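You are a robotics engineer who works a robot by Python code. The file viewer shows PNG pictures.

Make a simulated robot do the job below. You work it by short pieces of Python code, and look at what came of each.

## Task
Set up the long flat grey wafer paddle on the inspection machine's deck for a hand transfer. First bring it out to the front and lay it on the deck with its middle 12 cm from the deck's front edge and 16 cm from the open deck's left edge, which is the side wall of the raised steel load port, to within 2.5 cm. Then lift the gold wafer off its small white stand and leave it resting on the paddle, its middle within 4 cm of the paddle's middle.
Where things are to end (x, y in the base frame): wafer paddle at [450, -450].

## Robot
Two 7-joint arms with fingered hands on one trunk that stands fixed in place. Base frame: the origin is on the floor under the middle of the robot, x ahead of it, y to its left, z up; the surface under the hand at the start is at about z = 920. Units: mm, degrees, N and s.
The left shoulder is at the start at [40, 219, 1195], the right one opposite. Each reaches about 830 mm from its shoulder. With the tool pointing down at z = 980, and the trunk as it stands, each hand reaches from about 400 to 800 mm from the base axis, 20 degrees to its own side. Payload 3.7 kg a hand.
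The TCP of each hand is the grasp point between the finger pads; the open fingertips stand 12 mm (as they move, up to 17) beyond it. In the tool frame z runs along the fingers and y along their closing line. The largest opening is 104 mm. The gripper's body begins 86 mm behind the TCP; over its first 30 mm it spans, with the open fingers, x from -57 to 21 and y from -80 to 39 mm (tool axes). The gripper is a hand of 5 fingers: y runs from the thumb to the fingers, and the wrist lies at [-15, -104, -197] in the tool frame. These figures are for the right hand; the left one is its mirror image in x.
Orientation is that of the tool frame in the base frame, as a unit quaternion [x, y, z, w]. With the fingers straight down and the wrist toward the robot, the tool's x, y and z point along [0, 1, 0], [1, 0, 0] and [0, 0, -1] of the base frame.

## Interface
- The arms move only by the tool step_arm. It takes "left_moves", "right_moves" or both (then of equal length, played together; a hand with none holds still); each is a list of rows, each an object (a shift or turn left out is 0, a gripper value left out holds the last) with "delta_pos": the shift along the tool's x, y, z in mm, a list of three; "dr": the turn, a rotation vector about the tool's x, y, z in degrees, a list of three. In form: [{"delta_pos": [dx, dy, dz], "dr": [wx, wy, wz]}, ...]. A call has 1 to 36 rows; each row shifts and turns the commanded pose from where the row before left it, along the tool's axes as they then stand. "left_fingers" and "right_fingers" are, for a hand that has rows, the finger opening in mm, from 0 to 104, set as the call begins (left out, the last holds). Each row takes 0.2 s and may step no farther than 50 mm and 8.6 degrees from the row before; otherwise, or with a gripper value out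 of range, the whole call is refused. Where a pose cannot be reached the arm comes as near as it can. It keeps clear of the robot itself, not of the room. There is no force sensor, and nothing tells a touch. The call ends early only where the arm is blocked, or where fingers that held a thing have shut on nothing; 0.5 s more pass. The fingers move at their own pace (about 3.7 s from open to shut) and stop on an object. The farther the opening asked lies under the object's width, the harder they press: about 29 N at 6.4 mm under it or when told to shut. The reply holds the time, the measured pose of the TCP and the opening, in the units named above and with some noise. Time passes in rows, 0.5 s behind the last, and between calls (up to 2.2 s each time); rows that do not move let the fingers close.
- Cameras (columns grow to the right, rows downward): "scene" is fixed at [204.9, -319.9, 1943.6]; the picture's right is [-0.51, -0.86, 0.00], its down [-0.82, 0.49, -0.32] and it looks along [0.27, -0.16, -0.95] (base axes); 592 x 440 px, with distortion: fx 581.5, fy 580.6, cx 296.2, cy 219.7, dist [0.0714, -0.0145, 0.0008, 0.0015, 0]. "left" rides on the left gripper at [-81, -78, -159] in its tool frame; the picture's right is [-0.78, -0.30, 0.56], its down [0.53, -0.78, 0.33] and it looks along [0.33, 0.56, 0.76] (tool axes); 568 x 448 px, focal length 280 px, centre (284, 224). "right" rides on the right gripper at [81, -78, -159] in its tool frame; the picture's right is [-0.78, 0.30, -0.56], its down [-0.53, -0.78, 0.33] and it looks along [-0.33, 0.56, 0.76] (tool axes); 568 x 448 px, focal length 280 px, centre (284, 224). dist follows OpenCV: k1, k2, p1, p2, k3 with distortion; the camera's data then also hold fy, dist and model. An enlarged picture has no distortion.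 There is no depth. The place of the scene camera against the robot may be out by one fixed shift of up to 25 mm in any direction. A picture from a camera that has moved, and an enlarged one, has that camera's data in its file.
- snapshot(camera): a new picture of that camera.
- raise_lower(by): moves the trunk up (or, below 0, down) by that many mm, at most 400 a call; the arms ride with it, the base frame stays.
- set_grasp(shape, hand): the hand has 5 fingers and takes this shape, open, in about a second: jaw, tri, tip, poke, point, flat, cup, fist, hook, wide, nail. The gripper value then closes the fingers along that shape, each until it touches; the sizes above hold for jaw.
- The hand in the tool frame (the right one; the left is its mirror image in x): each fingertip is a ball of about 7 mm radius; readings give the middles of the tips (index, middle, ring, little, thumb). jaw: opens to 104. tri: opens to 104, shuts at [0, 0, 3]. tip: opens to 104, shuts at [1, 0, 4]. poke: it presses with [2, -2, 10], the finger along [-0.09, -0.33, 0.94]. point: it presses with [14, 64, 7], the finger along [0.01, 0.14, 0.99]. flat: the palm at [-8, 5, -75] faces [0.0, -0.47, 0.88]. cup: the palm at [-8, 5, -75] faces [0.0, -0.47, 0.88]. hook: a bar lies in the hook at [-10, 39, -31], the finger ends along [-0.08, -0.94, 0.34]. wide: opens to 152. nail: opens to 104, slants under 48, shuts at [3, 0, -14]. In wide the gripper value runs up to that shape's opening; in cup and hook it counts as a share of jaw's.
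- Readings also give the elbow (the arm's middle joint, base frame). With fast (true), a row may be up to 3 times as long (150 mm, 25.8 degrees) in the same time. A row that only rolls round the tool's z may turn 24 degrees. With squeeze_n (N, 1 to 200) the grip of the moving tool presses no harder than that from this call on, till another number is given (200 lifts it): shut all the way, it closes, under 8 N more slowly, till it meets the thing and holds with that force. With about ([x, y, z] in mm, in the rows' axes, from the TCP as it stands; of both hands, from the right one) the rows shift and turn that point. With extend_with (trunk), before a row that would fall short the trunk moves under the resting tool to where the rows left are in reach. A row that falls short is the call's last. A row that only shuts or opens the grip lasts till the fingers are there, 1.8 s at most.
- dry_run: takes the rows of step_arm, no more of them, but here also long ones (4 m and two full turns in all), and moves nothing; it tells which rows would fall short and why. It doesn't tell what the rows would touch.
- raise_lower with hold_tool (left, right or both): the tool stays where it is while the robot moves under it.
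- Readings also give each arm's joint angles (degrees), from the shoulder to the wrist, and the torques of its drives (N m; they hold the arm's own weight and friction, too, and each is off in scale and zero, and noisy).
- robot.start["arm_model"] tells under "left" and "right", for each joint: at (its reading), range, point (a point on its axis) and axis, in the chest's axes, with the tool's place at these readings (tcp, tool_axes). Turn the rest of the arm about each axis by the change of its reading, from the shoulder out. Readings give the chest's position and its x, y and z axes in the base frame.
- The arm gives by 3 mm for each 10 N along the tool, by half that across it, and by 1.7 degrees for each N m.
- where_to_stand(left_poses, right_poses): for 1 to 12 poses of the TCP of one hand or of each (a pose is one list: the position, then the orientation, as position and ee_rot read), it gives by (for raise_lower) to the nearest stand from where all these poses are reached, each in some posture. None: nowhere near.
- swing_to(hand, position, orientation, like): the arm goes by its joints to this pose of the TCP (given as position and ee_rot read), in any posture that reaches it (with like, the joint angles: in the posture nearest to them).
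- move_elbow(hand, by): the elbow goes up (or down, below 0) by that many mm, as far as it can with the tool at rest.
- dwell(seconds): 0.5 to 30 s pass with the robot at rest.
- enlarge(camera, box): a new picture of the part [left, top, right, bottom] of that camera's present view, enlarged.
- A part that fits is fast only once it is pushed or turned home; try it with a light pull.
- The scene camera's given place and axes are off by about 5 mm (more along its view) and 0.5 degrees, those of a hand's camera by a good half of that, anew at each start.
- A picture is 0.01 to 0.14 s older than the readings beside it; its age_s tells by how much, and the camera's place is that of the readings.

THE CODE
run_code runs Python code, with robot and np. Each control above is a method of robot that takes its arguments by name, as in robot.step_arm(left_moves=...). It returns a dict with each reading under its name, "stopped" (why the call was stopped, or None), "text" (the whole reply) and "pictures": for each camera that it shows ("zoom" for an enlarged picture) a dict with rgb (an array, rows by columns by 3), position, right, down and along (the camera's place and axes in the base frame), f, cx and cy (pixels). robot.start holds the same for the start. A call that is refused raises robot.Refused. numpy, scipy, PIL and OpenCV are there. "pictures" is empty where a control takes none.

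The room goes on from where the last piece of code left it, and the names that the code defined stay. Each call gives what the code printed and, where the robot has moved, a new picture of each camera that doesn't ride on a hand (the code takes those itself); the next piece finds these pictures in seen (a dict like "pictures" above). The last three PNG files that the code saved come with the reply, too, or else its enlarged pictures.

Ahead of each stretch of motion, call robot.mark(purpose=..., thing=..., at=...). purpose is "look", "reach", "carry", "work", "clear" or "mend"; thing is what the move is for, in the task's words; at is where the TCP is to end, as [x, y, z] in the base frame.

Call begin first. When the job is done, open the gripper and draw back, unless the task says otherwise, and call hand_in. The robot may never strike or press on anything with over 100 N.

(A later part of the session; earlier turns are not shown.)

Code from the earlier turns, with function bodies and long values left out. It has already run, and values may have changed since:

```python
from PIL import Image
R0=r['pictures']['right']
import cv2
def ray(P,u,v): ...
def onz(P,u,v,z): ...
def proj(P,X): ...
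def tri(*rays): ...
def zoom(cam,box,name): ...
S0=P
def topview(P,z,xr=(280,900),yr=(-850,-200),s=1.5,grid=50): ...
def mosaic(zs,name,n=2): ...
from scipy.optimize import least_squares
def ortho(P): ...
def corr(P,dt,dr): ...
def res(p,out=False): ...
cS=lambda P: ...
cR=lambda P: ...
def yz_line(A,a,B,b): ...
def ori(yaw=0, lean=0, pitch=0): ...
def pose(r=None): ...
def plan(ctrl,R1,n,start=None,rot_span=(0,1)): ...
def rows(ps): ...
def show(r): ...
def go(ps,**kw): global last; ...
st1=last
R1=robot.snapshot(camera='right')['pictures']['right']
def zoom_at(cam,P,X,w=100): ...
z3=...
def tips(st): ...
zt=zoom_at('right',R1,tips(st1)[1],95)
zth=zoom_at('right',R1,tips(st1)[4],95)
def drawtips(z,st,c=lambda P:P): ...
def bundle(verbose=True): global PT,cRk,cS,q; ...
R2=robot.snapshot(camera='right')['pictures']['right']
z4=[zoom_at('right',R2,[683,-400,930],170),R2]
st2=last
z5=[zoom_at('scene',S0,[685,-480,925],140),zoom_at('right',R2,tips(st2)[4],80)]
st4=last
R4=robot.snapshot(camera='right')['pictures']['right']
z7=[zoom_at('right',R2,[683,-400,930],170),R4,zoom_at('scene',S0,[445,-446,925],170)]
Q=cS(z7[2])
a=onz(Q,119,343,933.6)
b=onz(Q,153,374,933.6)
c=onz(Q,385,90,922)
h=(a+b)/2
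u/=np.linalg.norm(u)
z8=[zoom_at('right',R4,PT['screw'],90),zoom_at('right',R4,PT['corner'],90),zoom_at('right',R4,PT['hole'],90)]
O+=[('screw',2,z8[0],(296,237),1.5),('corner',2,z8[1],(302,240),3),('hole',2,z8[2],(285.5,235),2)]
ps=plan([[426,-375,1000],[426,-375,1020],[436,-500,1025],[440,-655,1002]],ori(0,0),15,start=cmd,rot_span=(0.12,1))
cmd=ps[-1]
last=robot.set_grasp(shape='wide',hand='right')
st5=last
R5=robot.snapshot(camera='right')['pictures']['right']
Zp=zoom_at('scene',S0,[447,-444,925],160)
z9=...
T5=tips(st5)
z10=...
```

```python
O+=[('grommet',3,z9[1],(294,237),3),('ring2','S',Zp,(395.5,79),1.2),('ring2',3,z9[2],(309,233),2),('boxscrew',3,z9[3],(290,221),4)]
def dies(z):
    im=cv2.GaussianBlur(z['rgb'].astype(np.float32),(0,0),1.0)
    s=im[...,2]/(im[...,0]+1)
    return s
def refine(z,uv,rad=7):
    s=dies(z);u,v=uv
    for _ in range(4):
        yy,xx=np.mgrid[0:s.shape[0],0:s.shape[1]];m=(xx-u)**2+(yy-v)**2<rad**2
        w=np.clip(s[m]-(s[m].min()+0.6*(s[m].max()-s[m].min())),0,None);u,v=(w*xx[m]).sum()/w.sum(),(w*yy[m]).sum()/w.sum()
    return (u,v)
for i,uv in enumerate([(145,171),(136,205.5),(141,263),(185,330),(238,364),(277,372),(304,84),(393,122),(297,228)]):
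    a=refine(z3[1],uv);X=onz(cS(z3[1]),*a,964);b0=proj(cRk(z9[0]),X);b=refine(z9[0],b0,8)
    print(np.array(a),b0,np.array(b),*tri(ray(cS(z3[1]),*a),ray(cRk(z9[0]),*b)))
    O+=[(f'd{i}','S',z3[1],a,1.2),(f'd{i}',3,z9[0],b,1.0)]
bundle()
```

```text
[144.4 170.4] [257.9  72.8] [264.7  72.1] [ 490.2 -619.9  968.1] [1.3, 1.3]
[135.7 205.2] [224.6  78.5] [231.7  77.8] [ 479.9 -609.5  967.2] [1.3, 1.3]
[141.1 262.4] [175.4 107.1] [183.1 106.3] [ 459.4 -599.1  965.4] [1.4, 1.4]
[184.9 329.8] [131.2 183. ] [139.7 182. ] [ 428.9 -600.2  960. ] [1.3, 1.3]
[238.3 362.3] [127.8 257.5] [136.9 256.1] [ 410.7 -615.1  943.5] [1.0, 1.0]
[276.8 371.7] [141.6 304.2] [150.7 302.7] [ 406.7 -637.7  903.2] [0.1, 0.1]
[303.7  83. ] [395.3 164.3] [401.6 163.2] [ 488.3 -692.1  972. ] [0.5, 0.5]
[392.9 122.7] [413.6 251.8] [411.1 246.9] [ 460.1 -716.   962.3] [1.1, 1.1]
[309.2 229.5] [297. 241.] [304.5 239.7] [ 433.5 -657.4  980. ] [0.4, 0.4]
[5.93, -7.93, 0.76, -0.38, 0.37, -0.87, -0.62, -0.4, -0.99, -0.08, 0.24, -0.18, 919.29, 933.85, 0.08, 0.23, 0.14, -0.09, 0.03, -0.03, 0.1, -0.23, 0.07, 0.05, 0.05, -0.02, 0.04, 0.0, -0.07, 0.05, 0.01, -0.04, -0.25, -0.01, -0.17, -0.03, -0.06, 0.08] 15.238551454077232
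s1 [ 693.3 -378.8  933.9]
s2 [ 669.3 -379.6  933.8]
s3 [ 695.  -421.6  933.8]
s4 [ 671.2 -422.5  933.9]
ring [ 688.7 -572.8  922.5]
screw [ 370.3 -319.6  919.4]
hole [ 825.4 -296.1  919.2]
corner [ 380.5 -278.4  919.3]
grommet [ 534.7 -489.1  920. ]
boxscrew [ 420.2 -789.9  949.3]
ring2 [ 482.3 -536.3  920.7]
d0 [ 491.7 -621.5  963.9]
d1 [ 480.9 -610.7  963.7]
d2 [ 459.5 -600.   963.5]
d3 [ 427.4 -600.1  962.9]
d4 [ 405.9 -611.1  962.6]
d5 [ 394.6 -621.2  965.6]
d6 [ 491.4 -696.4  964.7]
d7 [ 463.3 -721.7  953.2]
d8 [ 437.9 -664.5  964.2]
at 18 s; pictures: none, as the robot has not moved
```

```python
O=[o for o in O if o[0]!='d7']
bundle(False);print({k:v for k,v in PT.items() if k[0]=='d'})
from scipy.ndimage import map_coordinates
def rim_pts(z,Q,c,angs,R=75,flat=69.5,yaw=0,span=7):
    im=z['rgb'].astype(np.float32);im=cv2.GaussianBlur(im,(0,0),0.8);s=im[...,2]/(im[...,0]+1);out=[]
    for a in angs:
        d=np.array([np.cos(np.radians(a+yaw)),np.sin(np.radians(a+yaw)),0]);r0=min(R,flat/max(np.cos(np.radians(a)),1e-3))
        rr=np.linspace(r0-span,r0+span,141);uv=proj(Q,c+rr[:,None]*d)
        if uv.min()<2 or uv[0].max()>im.shape[1]-3 or uv[1].max()>im.shape[0]-3: continue
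        g=np.convolve(map_coordinates(s,[uv[1],uv[0]],order=1),np.r_[np.ones(8),0,-np.ones(8)],'valid');k=np.argmax(g)+8
        out.append((a,uv[:,k]))
    return out
def fitrim(sets,zz):
    C=[];F=[]
    for Q,pts in sets:
        for a,uv in pts: (F if abs(a)<20 else C).append(onz(Q,*uv,zz)[:2])
    C=np.array(C);F=np.array(F)
    s=least_squares(lambda x:np.linalg.norm(C-x[:2],axis=1)-x[2],np.r_[C.mean(0),75],loss='soft_l1',f_scale=0.3)
    k=np.polyfit(F[:,1]-s.x[1],F[:,0],1)
    print('z',zz,'centre,R',np.round(s.x,2).tolist(),'rms',round(float(np.median(abs(s.fun))),2),'flat x',round(k[1],1),'yaw',round(-np.degrees(np.arctan(k[0])),1),'near x',round(s.x[0]-s.x[2],1))
    return s.x
c0=np.array([440,-659,964.])
zA=zoom_at('right',R5,[490,-640,964],170);zB=zoom_at('right',R5,[395,-620,964],190)
sets=[(cRk(z),rim_pts(z,cRk(z),c0,an)) for z,an in [(zA,list(range(-45,-27,4))+list(range(-18,19,3))+list(range(28,90,4))),(zB,range(90,168,4))]]
for zz in (960,964,968): fitrim(sets,zz)
setS=[(cS(z3[1]),rim_pts(z3[1],cS(z3[1]),c0,list(range(-18,19,3))+list(range(28,330,5))))]
fitrim(setS,964)
P_,R_=pose(st5);print(R_.inv().apply(R5['position']-P_),R5['position'],zA['position'])
P_,R_=pose(st4);print(R_.inv().apply(R4['position']-P_))
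P_,R_=pose(st2);print(R_.inv().apply(R2['position']-P_))
zE=zoom_at('right',R5,[385,-607,964],50)
mosaic([zA,zB,zE],'a.png')
```

```text
[5.07, -8.95, 0.14, -0.43, 0.41, -0.85, -0.58, -0.55, -0.99, -0.08, 0.24, -0.19, 919.21, 933.85, 0.09, 0.22, 0.11, -0.1, 0.03, -0.02, 0.12, -0.2, 0.08, 0.04, 0.05, -0.02, 0.03, 0.0, -0.08, 0.04, 0.01, -0.03, -0.25, -0.04, -0.15, 0.01, -0.07, 0.05] 9.349860358249112
{'d0': array([ 491.4, -621.2,  964.8]), 'd1': array([ 480.6, -610.4,  964.7]), 'd2': array([ 459.2, -599.7,  964.6]), 'd3': array([ 427.1, -599.7,  964.6]), 'd4': array([ 405.5, -610.5,  964.9]), 'd5': array([ 394.6, -621.1,  966.1]), 'd6': array([ 491.4, -696.1,  965.2]), 'd8': array([ 437.8, -664.1,  965. ])}
z 960 centre,R [444.03, -663.37, 77.3] rms 0.12 flat x 514.8 yaw -0.1 near x 366.7
z 964 centre,R [442.39, -661.56, 75.78] rms 0.12 flat x 511.7 yaw -0.1 near x 366.6
z 968 centre,R [440.75, -659.75, 74.26] rms 0.12 flat x 508.7 yaw -0.1 near x 366.5
z 964 centre,R [442.15, -660.41, 75.39] rms 0.17 flat x 510.7 yaw -1.2 near x 366.8
[  80.6  -77.8 -159.8] [ 360.9 -572.6 1162.4] [ 360.9 -572.6 1162.4]
[  80.8  -78.5 -160.3]
[  81.   -79.8 -161.1]
at 18 s; pictures: a.png
```

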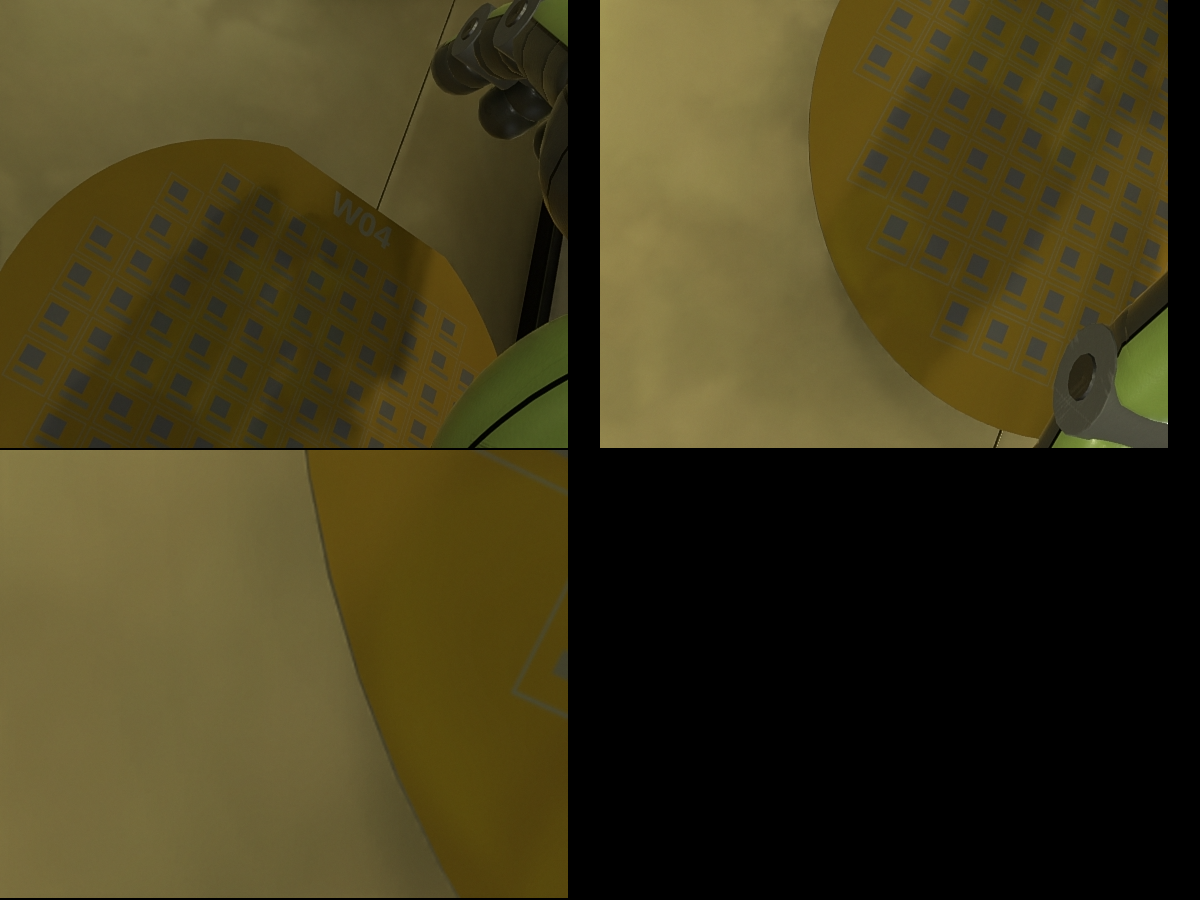

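```python
P_,R_=pose(st5)
tl=lambda X:R_.inv().apply(X-P_)
for n,A,a,B,b in [('thumb IP',z10[1],(332,68),z10[3],(165,178)),('thumb nail',z10[1],(288,385),z10[3],(258,257)),('thumb rivet',z10[1],(499,111),z10[3],(214,135)),('index DIP',z10[0],(310,145),z10[2],(176,272)),('index PIP',z10[0],(406,112),z10[2],(208,275))]:
    X,e=tri(ray(cRk(A,3),*a),ray(cS(B),*b));print(n,tl(X),e)
    o,d=ray(cRk(A,3),*a);o=tl(o);d=R_.inv().apply(d)
    print('   along ray',[ (o+d*(x-o[0])/d[0]) for x in (0,8,15,20)])
zz=[zoom_at('right',R5,P_+R_.apply([0,-60,-35]),220),zoom_at('scene',S0,P_+R_.apply([0,-70,-25]),60),zoom_at('right',R5,P_+R_.apply([0,75,-35]),110),zoom_at('scene',S0,P_+R_.apply([0,75,-35]),60)]
mosaic([{'rgb':np.clip(255*(z['rgb']/255.)**0.65,0,255).astype(np.uint8)} for z in zz],'a.png')
```

```text
thumb IP [  8.9 -63.4 -25.3] [0.3, 0.3]
   along ray [array([  0. , -61.9,  -8.6]), array([  8. , -63.5, -23.4]), array([ 15. , -64.9, -36.4]), array([ 20. , -65.9, -45.6])]
thumb nail [ -2.3 -87.8 -15.8] [0.1, 0.1]
   along ray [array([  0. , -87.6, -19.5]), array([  8. , -86.7, -33.2]), array([ 15. , -85.9, -45.3]), array([ 20. , -85.3, -53.9])]
thumb rivet [ -2.  -62.6 -37.7] [0.3, 0.3]
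   along ray [array([  0. , -63.2, -40.4]), array([  8. , -64.7, -52.2]), array([ 15. , -66. , -62.4]), array([ 20. , -66.9, -69.7])]
index DIP [ 15.   78.  -28.3] [0.5, 0.5]
   along ray [array([  0. , 111.6,  -0. ]), array([  8. ,  93.1, -15.7]), array([ 15. ,  76.9, -29.4]), array([ 20. ,  65.3, -39.2])]
index PIP [ 16.1  67.2 -48.1] [0.1, 0.1]
   along ray [array([  0. , 102.4, -21. ]), array([  8. ,  84.7, -34.6]), array([ 15. ,  69.3, -46.5]), array([ 20. ,  58.3, -55. ])]
at 18 s; pictures: a.png
```

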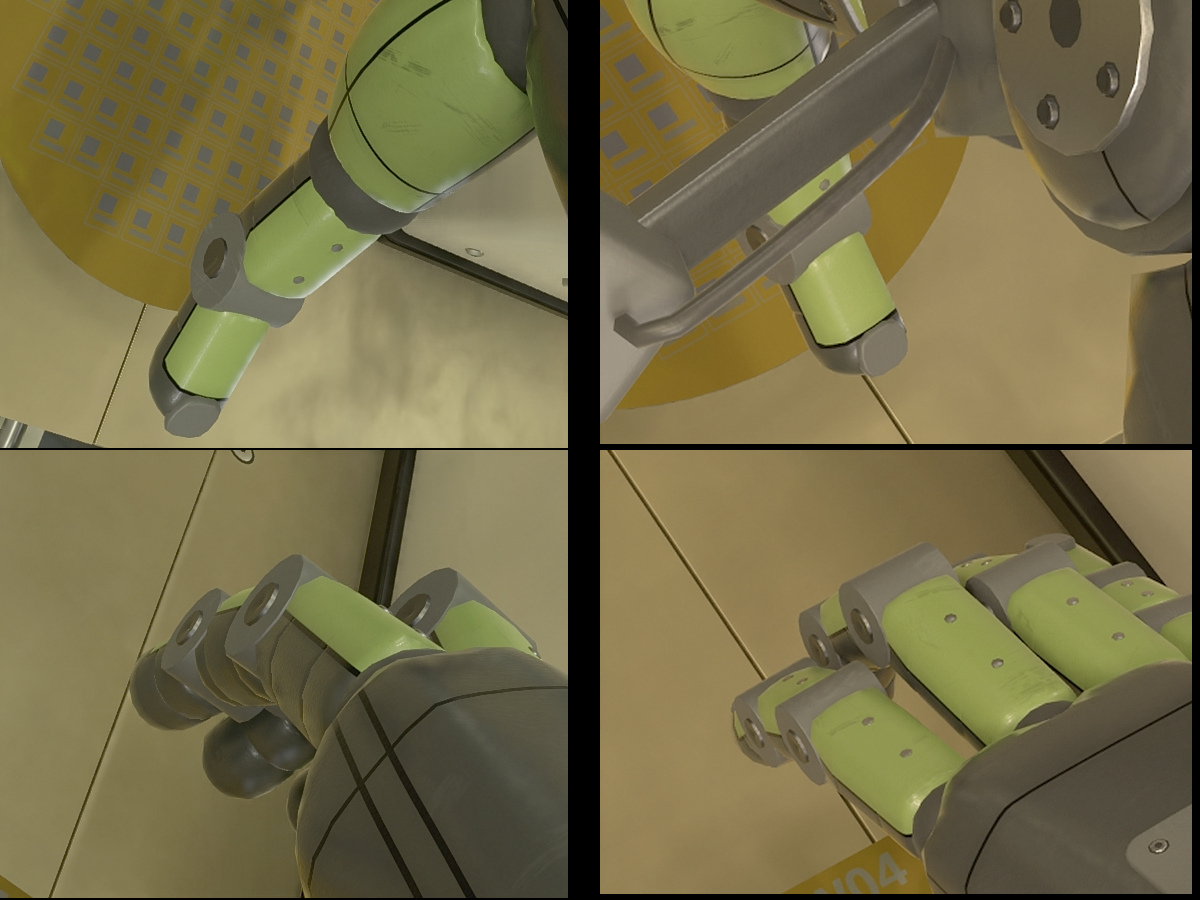

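```python
for n,a,b in [('panel back-left',(858,495),(594,810)),('display corner',(917,480),(683,868))]:
    print(n,*tri(ray(cS(S0),a[0]/2,a[1]/2),ray(cRk(R0,0),b[0]/2,b[1]/2)))
for z in (900,870,840): print(z,'front-left',onz(cS(S0),950/2,645/2,z),'check btn',onz(cS(S0),984/2,568/2,z),'disp near-left',onz(cS(S0),950/2,535/2,z))
def intool(st,z,uv,x):
    P_,R_=pose(st);o,d=ray(cRk(z),*uv);o=R_.inv().apply(o-P_);d=R_.inv().apply(d);return o+d*(x-o[0])/d[0]
print('gap104 thumb IP',intool(robot.start,R0,(503/2,697/2),9.5),robot.start['right_fingertips'][4])
print('gap62 thumb IP',intool(st1,zth,(267,240),9.5),st1['right_fingertips'][4],'index DIP',intool(st1,zt,(196,57),15))
print('gap32 thumb IP',intool(st2,z5[1],(284,267),10),st2['right_fingertips'][4],'index DIP',intool(st2,z4[0],(317,65),15))
print('thumb MCP wide',intool(st5,R5,(617/2,686/2),-1),'104',intool(robot.start,R0,(607/2,660/2),-1),'62',intool(st1,R1,(612/2,665/2),-1),'32',intool(st2,R2,(306,327),-1))
zz=[robot.enlarge(camera='scene',box=b)['pictures']['zoom'] for b in ([355,200,525,330],[370,130,520,245])]+[R2,R5]
mosaic(zz,'a.png')
```

```text
panel back-left [ 330.1 -722.1  822.2] [5.0, 5.0]
display corner [ 309.  -748.8  905.2] [1.7, 1.7]
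900 front-left [ 171.7 -687.9  900. ] check btn [ 213.1 -755.4  900. ] disp near-left [ 253.3 -746.9  900. ]
870 front-left [ 170.6 -698.2  870. ] check btn [ 213.2 -767.6  870. ] disp near-left [ 254.5 -758.8  870. ]
840 front-left [ 169.5 -708.5  840. ] check btn [ 213.3 -779.8  840. ] disp near-left [ 255.8 -770.8  840. ]
gap104 thumb IP [  9.5 -51.7 -14.7] [-0.2, -59.5, 1.8]
gap62 thumb IP [  9.5 -44.2 -14.5] [-0.5, -38.0, 2.8] index DIP [15.  44.5 -7.7]
gap32 thumb IP [ 10.  -36.7 -17.7] [1.0, -27.2, 3.0] index DIP [ 15.   28.8 -11.8]
thumb MCP wide [ -1.  -45.2 -50.1] 104 [ -1.  -38.3 -42.4] 62 [ -1.  -40.6 -43.5] 32 [ -1.  -39.1 -45.4]
at 18 s; pictures: a.png
```

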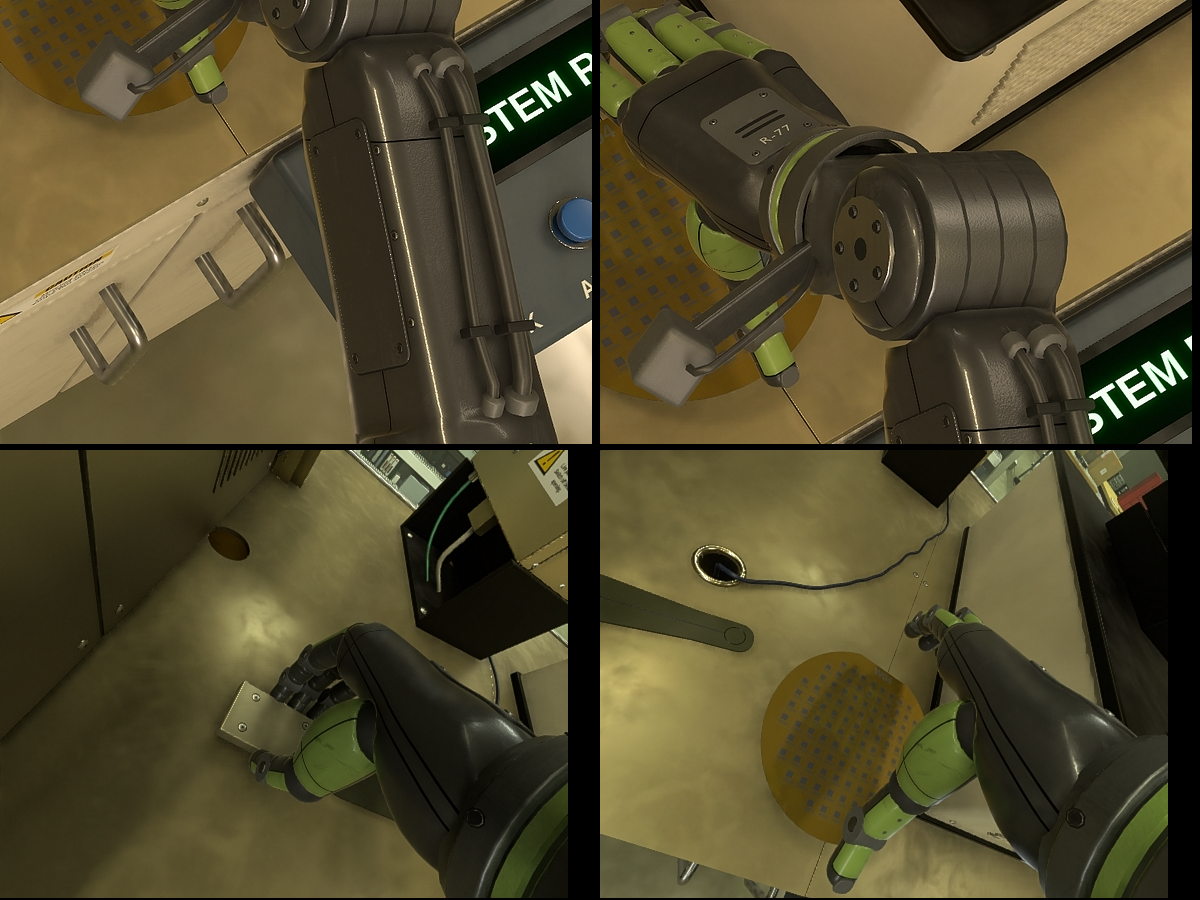

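```python
Wc=np.array([441.8,-661,965.3]);YAW=-26
av=np.array([np.cos(np.radians(YAW)),np.sin(np.radians(YAW)),0])
side=lambda b,yaw=YAW,roll=0:ori(yaw,roll,-(90-b))
Rw=side(8);print(np.round(Rw.as_matrix(),2).tolist())
Pg=Wc-66.5*av+[0,0,1];Ppre=Pg-32*av;print(Pg,Ppre)
def spheres(g):
    h=g/2
    return [([0,-8-h,3],8.5),([0,-19-0.9*min(h,30),-17],10),([0,-25-0.35*h,-45],13),([0,-28,-70],18),([6,7+h,4],7),([-11,7+h,4],7),([-35,0,-25],14),([-45,0,-70],18),([-15,-25,-105],32),([-15,-52,-128],38),([-15,-104,-197],55),([85,-85,-168],28)]
def clear(P,R,g):
    dw=dd=1e9
    for c,r_ in spheres(g):
        X=P+R.apply(c);rho=np.linalg.norm((X-Wc)[:2]);dw=min(dw,np.hypot(max(rho-75,0),X[2]-Wc[2])-r_)
        dd=min(dd,np.hypot(max(331-X[0],0),max(X[2]-920,0))-r_,np.linalg.norm([max(170-X[0],0),max(X[1]+695,0),max(X[2]-912,0)])-r_)
    return round(dw),round(dd)
ps=plan([[395,-635,1020],Ppre-18*av+[0,0,40],Ppre],Rw,17,start=cmd)
for i,(a,b) in enumerate(ps): print(a,clear(a,b,max(24,104-24*0.2*i)))
Q=cS(Zp);sc=np.array([onz(Q,*uv,933.8) for uv in [(115.5,350.5),(153,382.5),(175.5,283),(213,315)]]);rg=onz(Q,395.5,79,922)
h=sc[:2].mean(0);uP=(rg-h)*[1,1,0];uP/=np.linalg.norm(uP);nP=np.array([-uP[1],uP[0],0]);MP=(h-12*uP+rg+15*uP)/2;print('paddle middle',MP,np.round(uP,3).tolist())
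Wt=MP+2*uP-2*nP;Pt=Wt-66*av;Pt[2]=938
d=robot.dry_run(right_moves=rows(ps+[(Pg,Rw),(Pg+[0,0,50],Rw),((Pg+Pt)/2+[0,0,60],Rw),(Pt+[0,0,40],Rw),(Pt+[0,0,14],side(10)),(Pt,side(28)),(Pt-50*av,side(28))]));print(d['text'])
```

```text
[[0.44, 0.13, 0.89], [0.9, -0.06, -0.43], [0.0, 0.99, -0.14]]
[ 382.  -631.8  966.3] [ 353.3 -617.8  966.3]
[ 440. -655. 1002.] (25, 70)
[ 439.1 -654.6 1002.4] (25, 70)
[ 436.3 -653.4 1003.4] (24, 69)
[ 431.8 -651.3 1004.9] (23, 68)
[ 425.5 -648.6 1006.6] (21, 66)
[ 417.8 -645.2 1008.2] (18, 64)
[ 408.7 -641.2 1009.4] (15, 61)
[ 398.8 -636.8 1009.8] (14, 57)
[ 388.3 -632.3 1009.1] (14, 54)
[ 377.7 -627.7 1007.1] (16, 50)
[ 367.8 -623.4 1003.5] (20, 45)
[ 359.2 -619.8  997.9] (23, 39)
[ 353.2 -617.3  990.5] (25, 32)
[ 350.7 -616.4  982.3] (26, 23)
[ 350.8 -616.5  975.3] (25, 15)
[ 351.9 -617.1  970.3] (24, 11)
[ 352.9 -617.6  967.3] (21, 9)
[ 353.3 -617.8  966.3] (19, 9)
paddle middle [ 449.6 -445.7  927.9] [0.334, -0.943, -0.0]
every row is in reach
right fingertips at the last pose, as now bent (base frame): [[369.0, -401.0, 1017.0], [363.0, -417.0, 1016.0], [354.0, -431.0, 1017.0], [327.0, -437.0, 1020.0], [297.0, -373.0, 871.0]]
at 18 s; pictures: scene
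```

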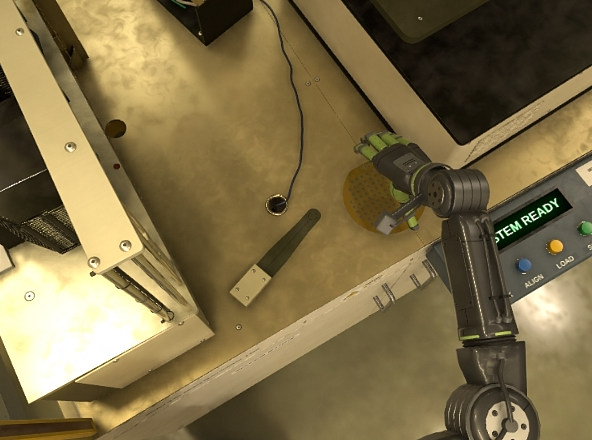

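```python
robot.mark(purpose='reach',thing='gold wafer',at=[382,-632,966])
last=robot.set_grasp(shape='tri',hand='right');print(last['right_fingertips'],last['right_finger_gap'])
ps=plan([[392,-634,1028],Ppre-18*av+[0,0,46],Ppre+[0,0,3]],Rw,18,start=cmd)
print([clear(a,b,max(22,104-24*0.2*i)) for i,(a,b) in enumerate(ps)])
go(ps,right_fingers=22,squeeze_n=9);cmd=ps[-1];st6=last
R6=robot.snapshot(camera='right')['pictures']['right']
Image.fromarray(R6['rgb']).resize((1136,896),Image.LANCZOS).save('a.png')
z11=[zoom_at('right',R6,Wc-40*av,200),zoom_at('scene',S0,Wc-60*av,130)]
mosaic([drawtips(z11[0],st6,cRk),drawtips(z11[1],st6,cS)],'b.png');print(tips(st6))
```

```text
[[9.0, 55.7, 3.5], [-8.8, 60.1, 4.3], [-24.9, -6.8, -49.5], [-35.7, -8.7, -56.0], [1.6, -61.0, 1.7]] 102.4
[(25, 70), (25, 70), (25, 70), (24, 69), (23, 68), (22, 67), (20, 65), (19, 63), (19, 61), (20, 58), (21, 54), (24, 49), (25, 43), (25, 34), (24, 26), (23, 19), (21, 15), (19, 14), (19, 13)]
stopped None
t 23.3
right_position [351.3, -614.8, 969.9]
right_ee_rot [0.64, 0.399, 0.347, 0.558]
right_finger_gap 22.3
right_fingertips [[9.0, 18.3, 4.0], [-9.4, 19.2, 3.5], [-24.8, -6.3, -55.4], [-35.8, -8.9, -62.3], [0.5, -19.3, 2.9]]
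right_joint angles [3.4, 3.4, 71.9, 92.4, 121.1, -48.8, -108.2]
right_joint torques [4.04, 7.89, -0.05, 5.83, 0.76, -0.4, -0.01]
right_elbow [67.2, -257.3, 879.2]
chest position [2.1, -0.8, 1194.3]
[[ 361.1 -609.6  987.5]
 [ 352.6 -625.9  988.5]
 [ 290.3 -612.5  971.3]
 [ 279.  -619.2  969.7]
 [ 351.7 -614.5  950.4]]
at 23 s; pictures: scene, a.png, b.png
```

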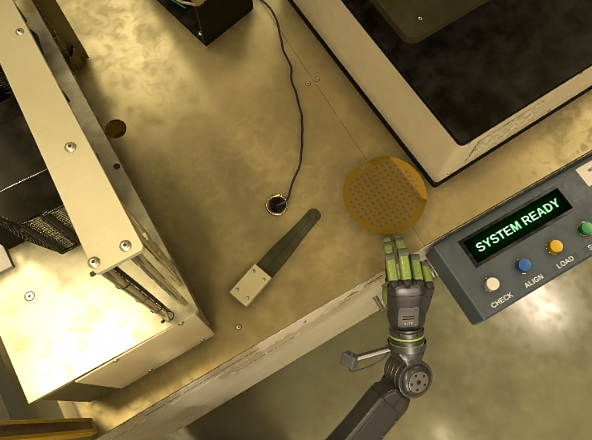

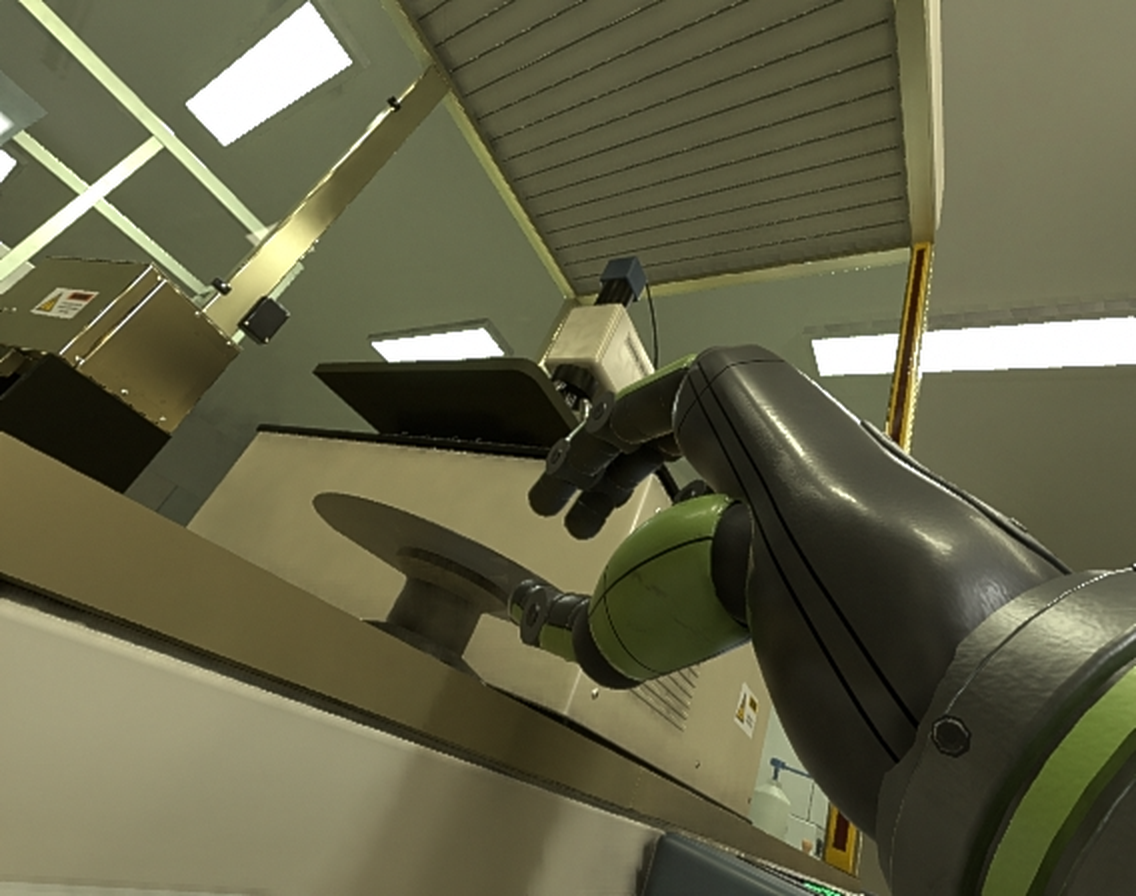

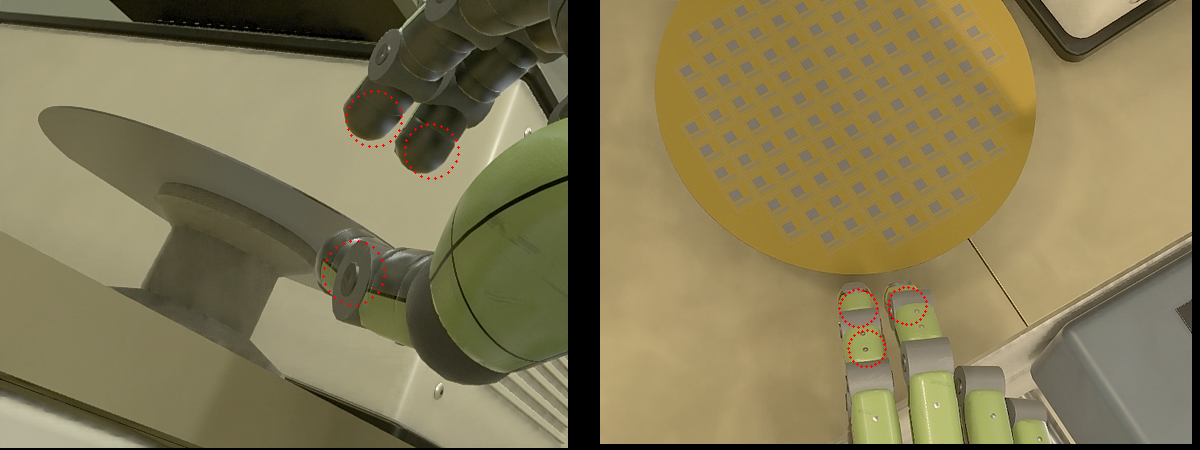

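```python
def drawcirc(im,Q,c,R,col=(0,255,255),N=None):
    th=np.linspace(0,2*np.pi,90,endpoint=False);X=np.c_[np.cos(th),np.sin(th),0*th]*R
    if N is not None: X=N.apply(X)
    for u,v in proj(Q,c+X).T: cv2.circle(im,(int(round(u)),int(round(v))),1,col,-1)
    return im
im=drawtips(z11[0],st6,cRk)['rgb'];Q=cRk(z11[0]);drawcirc(im,Q,Wc,75);drawcirc(im,Q,Wc,32,(0,0,255))
im2=drawtips(z11[1],st6,cS)['rgb'];drawcirc(im2,cS(z11[1]),Wc,75)
Image.fromarray(im).resize((1136,896),Image.LANCZOS).save('a.png');Image.fromarray(im2).save('b.png')
P_,R_=pose(st6);print(R_.inv().apply(R6['position']-P_),cmd[0],np.degrees((R_*Rw.inv()).as_rotvec()))
d=robot.dry_run(right_moves=rows([cmd,(Pg,Rw),(Pg+[0,0,50],Rw),((Pg+Pt)/2+[0,0,60],Rw),(Pt+[0,0,40],Rw),(Pt+[0,0,14],side(10)),(Pt,side(28)),(Pt-50*av,side(28))]));print(d['text'],d.keys())
```

```text
[  81.2  -76.  -158.4] [ 353.3 -617.8  969.3] [-0.1 -0.1 -0.2]
every row is in reach
right fingertips at the last pose, as now bent (base frame): [[358.0, -392.0, 952.0], [350.0, -408.0, 952.0], [286.0, -394.0, 957.0], [275.0, -401.0, 960.0], [338.0, -392.0, 920.0]] dict_keys(['stopped', 'text', 'every row is in reach', 'right fingertips at the last pose, as now bent (base frame)', 'pictures'])
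at 23 s; pictures: scene, a.png, b.png
```

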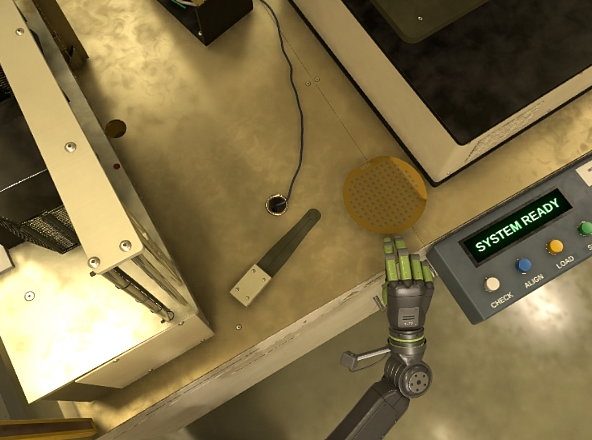

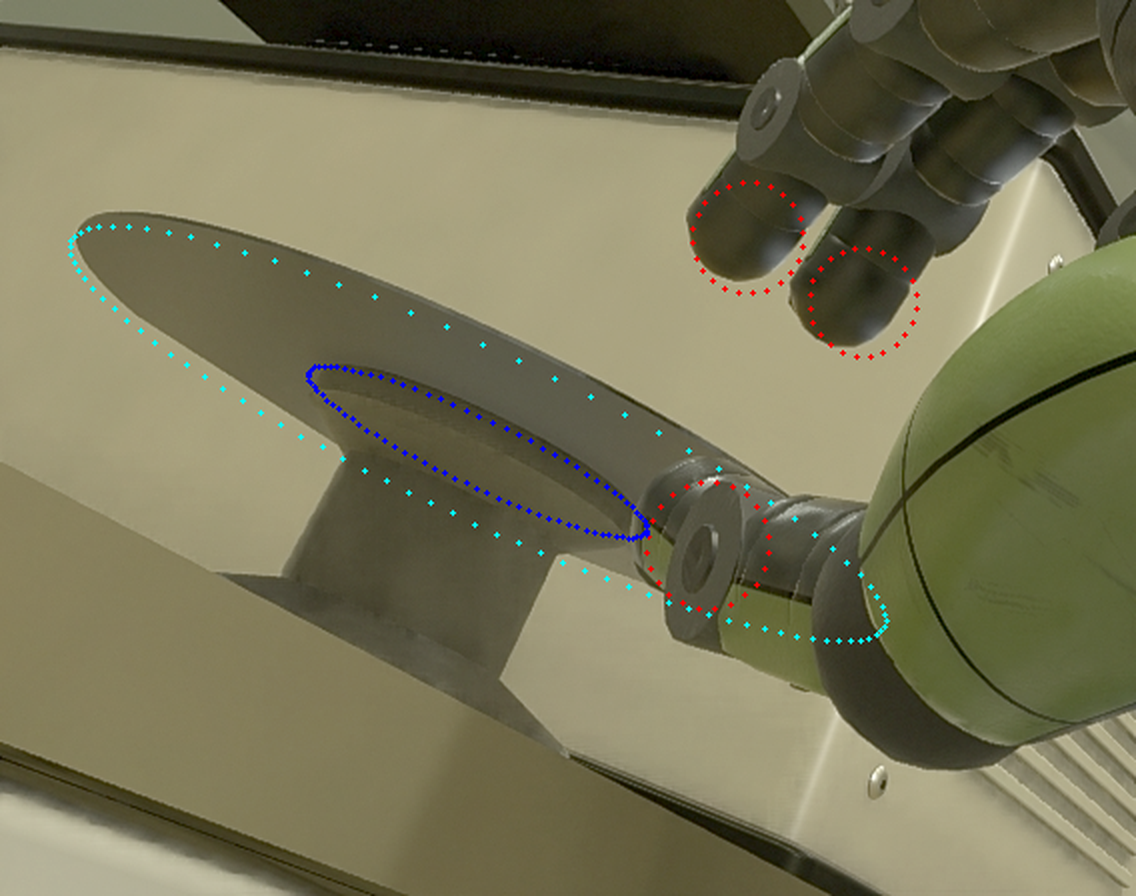

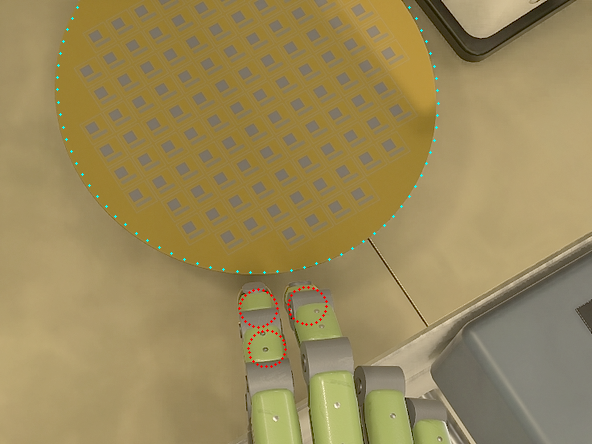

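```python
cmd=(pose(st6)[0],Rw);Pg=np.array([381.5,-631.6,966.6])
ps=plan([Pg-20*av,Pg],Rw,5,start=cmd);go(ps);cmd=ps[-1];st7=last
z12=[zoom_at('right',R6,pose(st6)[0]+15*av,170),zoom_at('scene',S0,Wc-30*av,130)]
im=drawtips(z12[0],st7,cRk)['rgb'];drawcirc(im,cRk(z12[0]),Wc,75)
im2=drawtips(z12[1],st7,cS)['rgb'];drawcirc(im2,cS(z12[1]),Wc,75)
Image.fromarray(im).resize((1136,896),Image.LANCZOS).save('a.png');Image.fromarray(im2).save('b.png');print(tips(st7))
```

```text
stopped None
t 24.5
right_position [381.8, -631.5, 965.3]
right_ee_rot [0.64, 0.4, 0.347, 0.557]
right_finger_gap 22.3
right_fingertips [[9.0, 18.3, 4.0], [-9.4, 19.2, 3.5], [-24.8, -6.3, -55.4], [-35.8, -8.9, -62.3], [0.5, -19.3, 2.9]]
right_joint angles [7.7, 6.9, 70.6, 85.7, 120.1, -49.0, -111.1]
right_joint torques [4.63, 7.86, -0.51, 6.18, 0.62, -0.31, 0.01]
right_elbow [86.3, -276.0, 887.4]
chest position [2.4, -1.0, 1194.3]
[[ 391.6 -626.2  982.9]
 [ 383.2 -642.6  983.8]
 [ 320.8 -629.3  966.8]
 [ 309.5 -636.   965.2]
 [ 382.2 -631.2  945.8]]
at 25 s; pictures: scene, a.png, b.png
```

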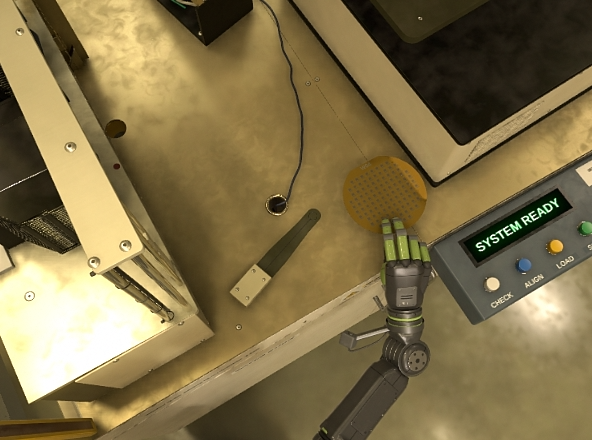

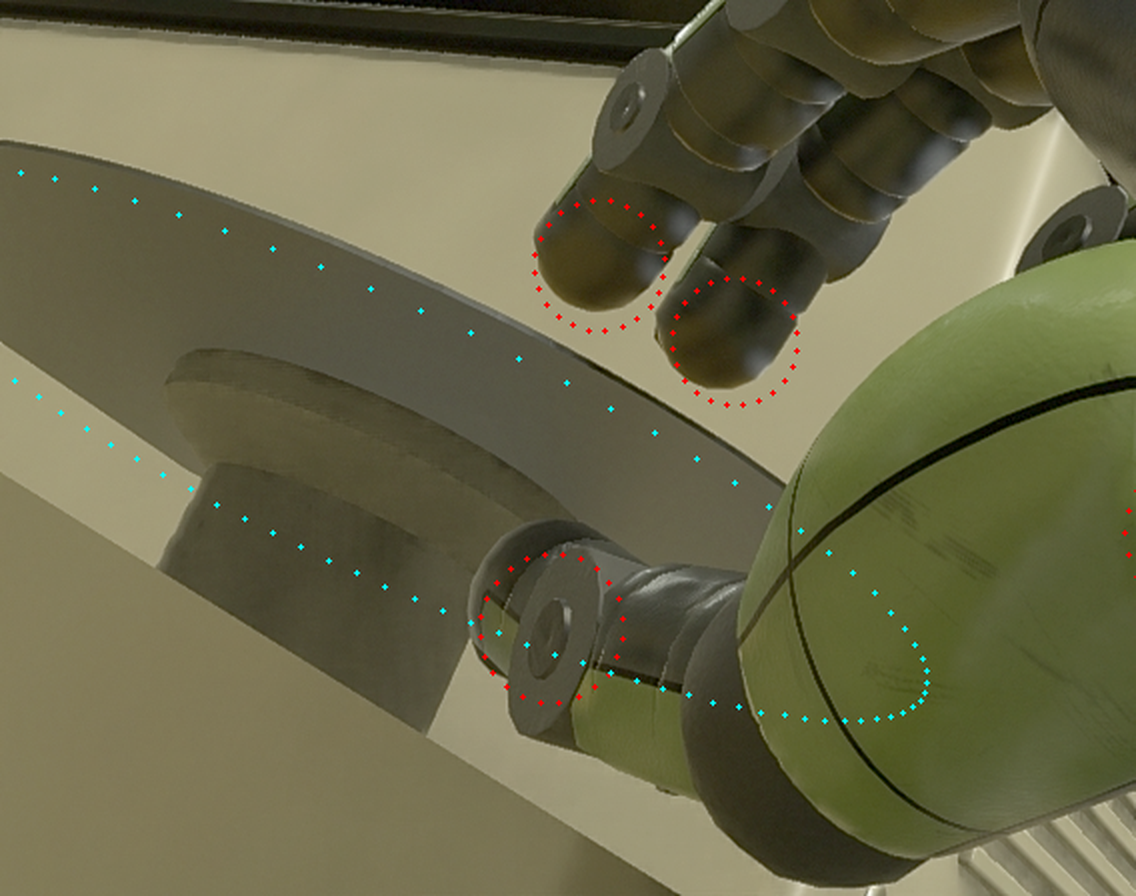

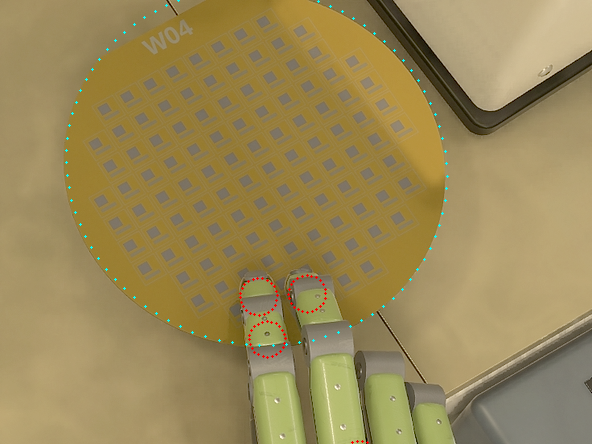

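```python
nx=(cmd[0]+[0,0,1.0],Rw)
last=robot.step_arm(right_moves=rows([cmd,nx])+[{}]*5,right_fingers=0,squeeze_n=7.5);show(last);cmd=nx;st8=last
def look(tag=''):
    z=[zoom_at('right',R6,pose(st6)[0]+30*av,220),zoom_at('scene',S0,pose()[0]+45*av,150)]
    Image.fromarray(np.clip(255*(z[0]['rgb']/255.)**0.65,0,255).astype(np.uint8)).resize((1136,896),Image.LANCZOS).save('a.png');Image.fromarray(z[1]['rgb']).save('b.png');return z
z13=look();print(tips(st8))
```

```text
stopped None
t 26.2
right_position [382.5, -632.6, 966.0]
right_ee_rot [0.639, 0.4, 0.347, 0.558]
right_finger_gap 0.0
right_fingertips [[9.1, 4.5, 4.2], [-8.9, 6.1, 3.9], [-25.1, -6.3, -58.9], [-36.2, -8.0, -65.9], [0.7, -6.7, 3.2]]
right_joint angles [7.6, 6.9, 70.5, 86.0, 120.0, -48.8, -110.9]
right_joint torques [5.02, 7.92, -0.55, 5.84, 0.65, -0.39, 0.02]
right_elbow [86.3, -276.0, 887.4]
chest position [2.3, -0.9, 1194.3]
[[ 390.8 -626.5  969.9]
 [ 382.8 -642.6  971.5]
 [ 318.3 -629.1  967.9]
 [ 307.  -636.   967.2]
 [ 384.8 -633.   958.9]]
at 26 s; pictures: scene, a.png, b.png
```

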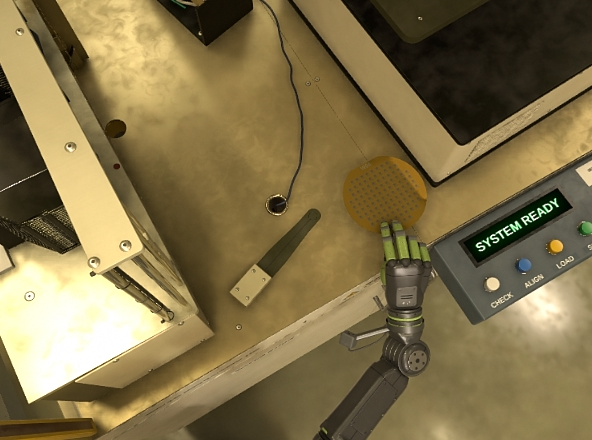

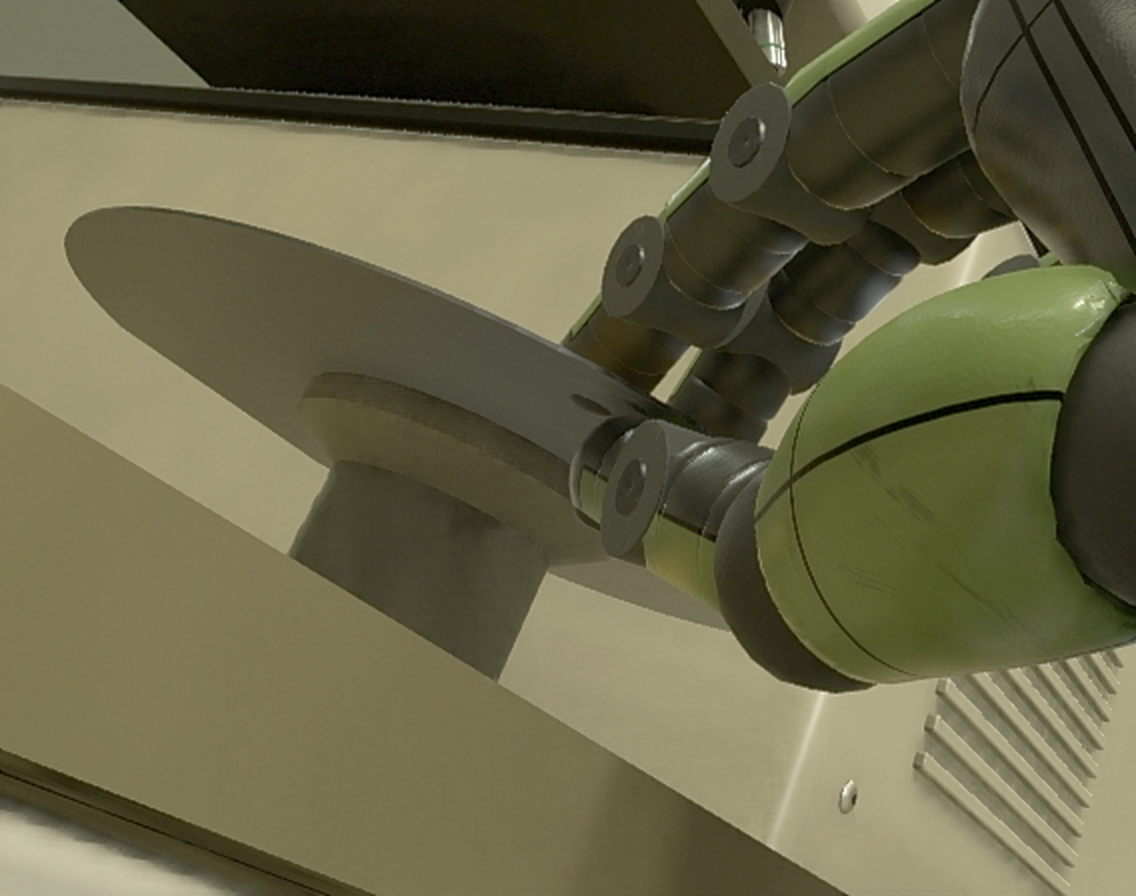

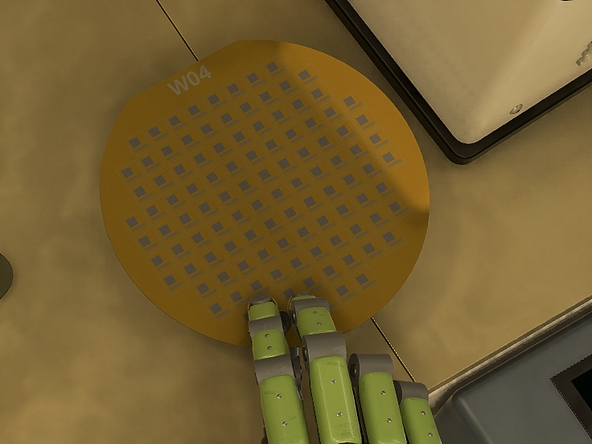

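```python
robot.mark(purpose='carry',thing='gold wafer',at=[389,-419,938])
ps=plan([cmd[0]+[0,0,24]],Rw,6,start=cmd);go(ps);cmd=ps[-1];st9=last
z14=look();print(tips(st9))
```

```text
stopped None
t 27.8
right_position [382.1, -631.9, 991.0]
right_ee_rot [0.64, 0.401, 0.347, 0.556]
right_finger_gap 0.0
right_fingertips [[9.1, 4.5, 4.2], [-8.5, 3.6, 4.6], [-25.1, -4.4, -65.5], [-37.5, -5.7, -71.1], [0.7, -6.7, 3.2]]
right_joint angles [6.8, 7.5, 69.1, 90.4, 117.8, -45.3, -106.1]
right_joint torques [4.78, 8.71, -0.46, 6.48, 0.65, -0.26, 0.06]
right_elbow [84.4, -279.8, 883.6]
chest position [2.3, -1.0, 1194.2]
[[ 390.4 -625.8  994.8]
 [ 382.9 -641.8  993.9]
 [ 312.3 -625.8  995.9]
 [ 301.7 -634.5  995.4]
 [ 384.4 -632.3  983.9]]
at 28 s; pictures: scene, a.png, b.png
```

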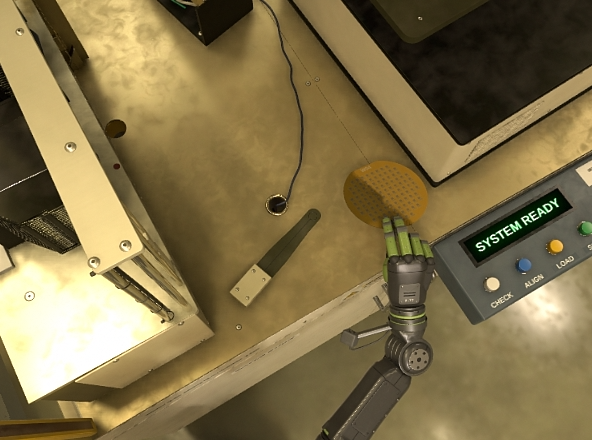

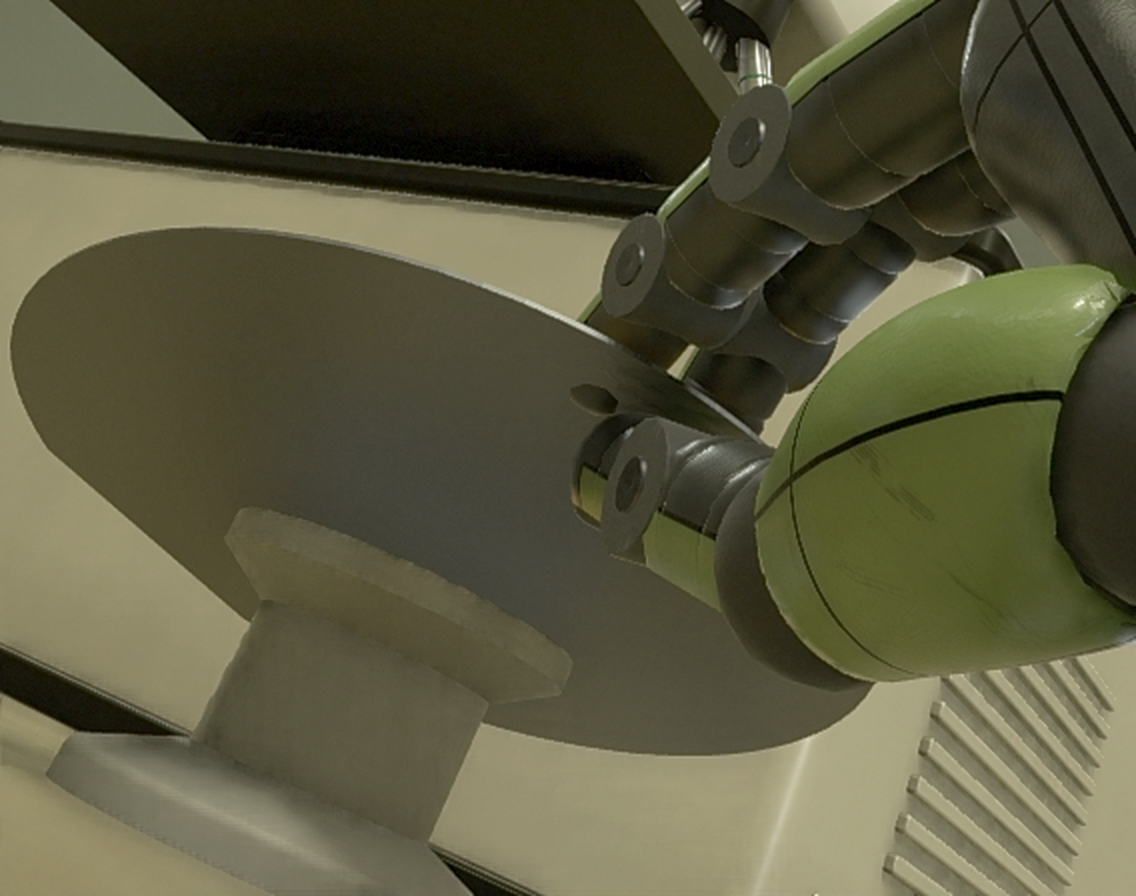

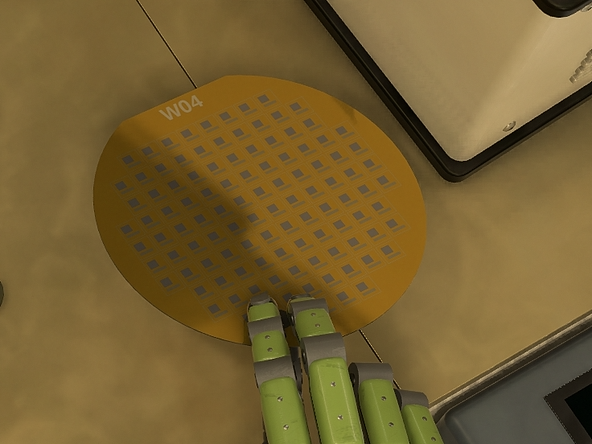

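```python
ps=plan([cmd[0]+[0,0,22]],side(-10),7,start=cmd);print([clear(a,b,0)[1] for a,b in ps])
d=robot.dry_run(right_moves=rows(ps));print(d['text'][:60])
if 'every row is in reach' in d['text']:
    go(ps,right_fingers=0,squeeze_n=11);cmd=ps[-1];st10=last
    z15=look();print(tips(st10))
    R10=robot.snapshot(camera='right')['pictures']['right'];Image.fromarray(R10['rgb']).resize((1136,896),Image.LANCZOS).save('c.png')
```

```text
[38, 38, 37, 37, 31, 25, 21, 20]
every row is in reach
right fingertips at the last pose, as 
stopped None
t 29.4
right_position [382.1, -631.9, 1014.2]
right_ee_rot [0.545, 0.34, 0.404, 0.651]
right_finger_gap 0.0
right_fingertips [[9.1, 4.5, 4.2], [-8.2, 3.9, 4.1], [-24.8, -3.9, -65.0], [-37.5, -5.7, -71.1], [-0.4, -6.4, 2.6]]
right_joint angles [16.6, 8.7, 75.0, 76.9, 131.5, -63.5, -123.4]
right_joint torques [7.03, 8.65, -1.19, 5.73, 0.68, -0.52, -0.01]
right_elbow [132.5, -285.1, 900.7]
chest position [2.5, -0.9, 1194.7]
[[ 389.1 -625.2 1019.3]
 [ 381.5 -640.7 1018.8]
 [ 314.3 -626.2  999.1]
 [ 303.6 -635.1  996.3]
 [ 385.2 -633.9 1008.4]]
at 29 s; pictures: scene, a.png, b.png, c.png
```

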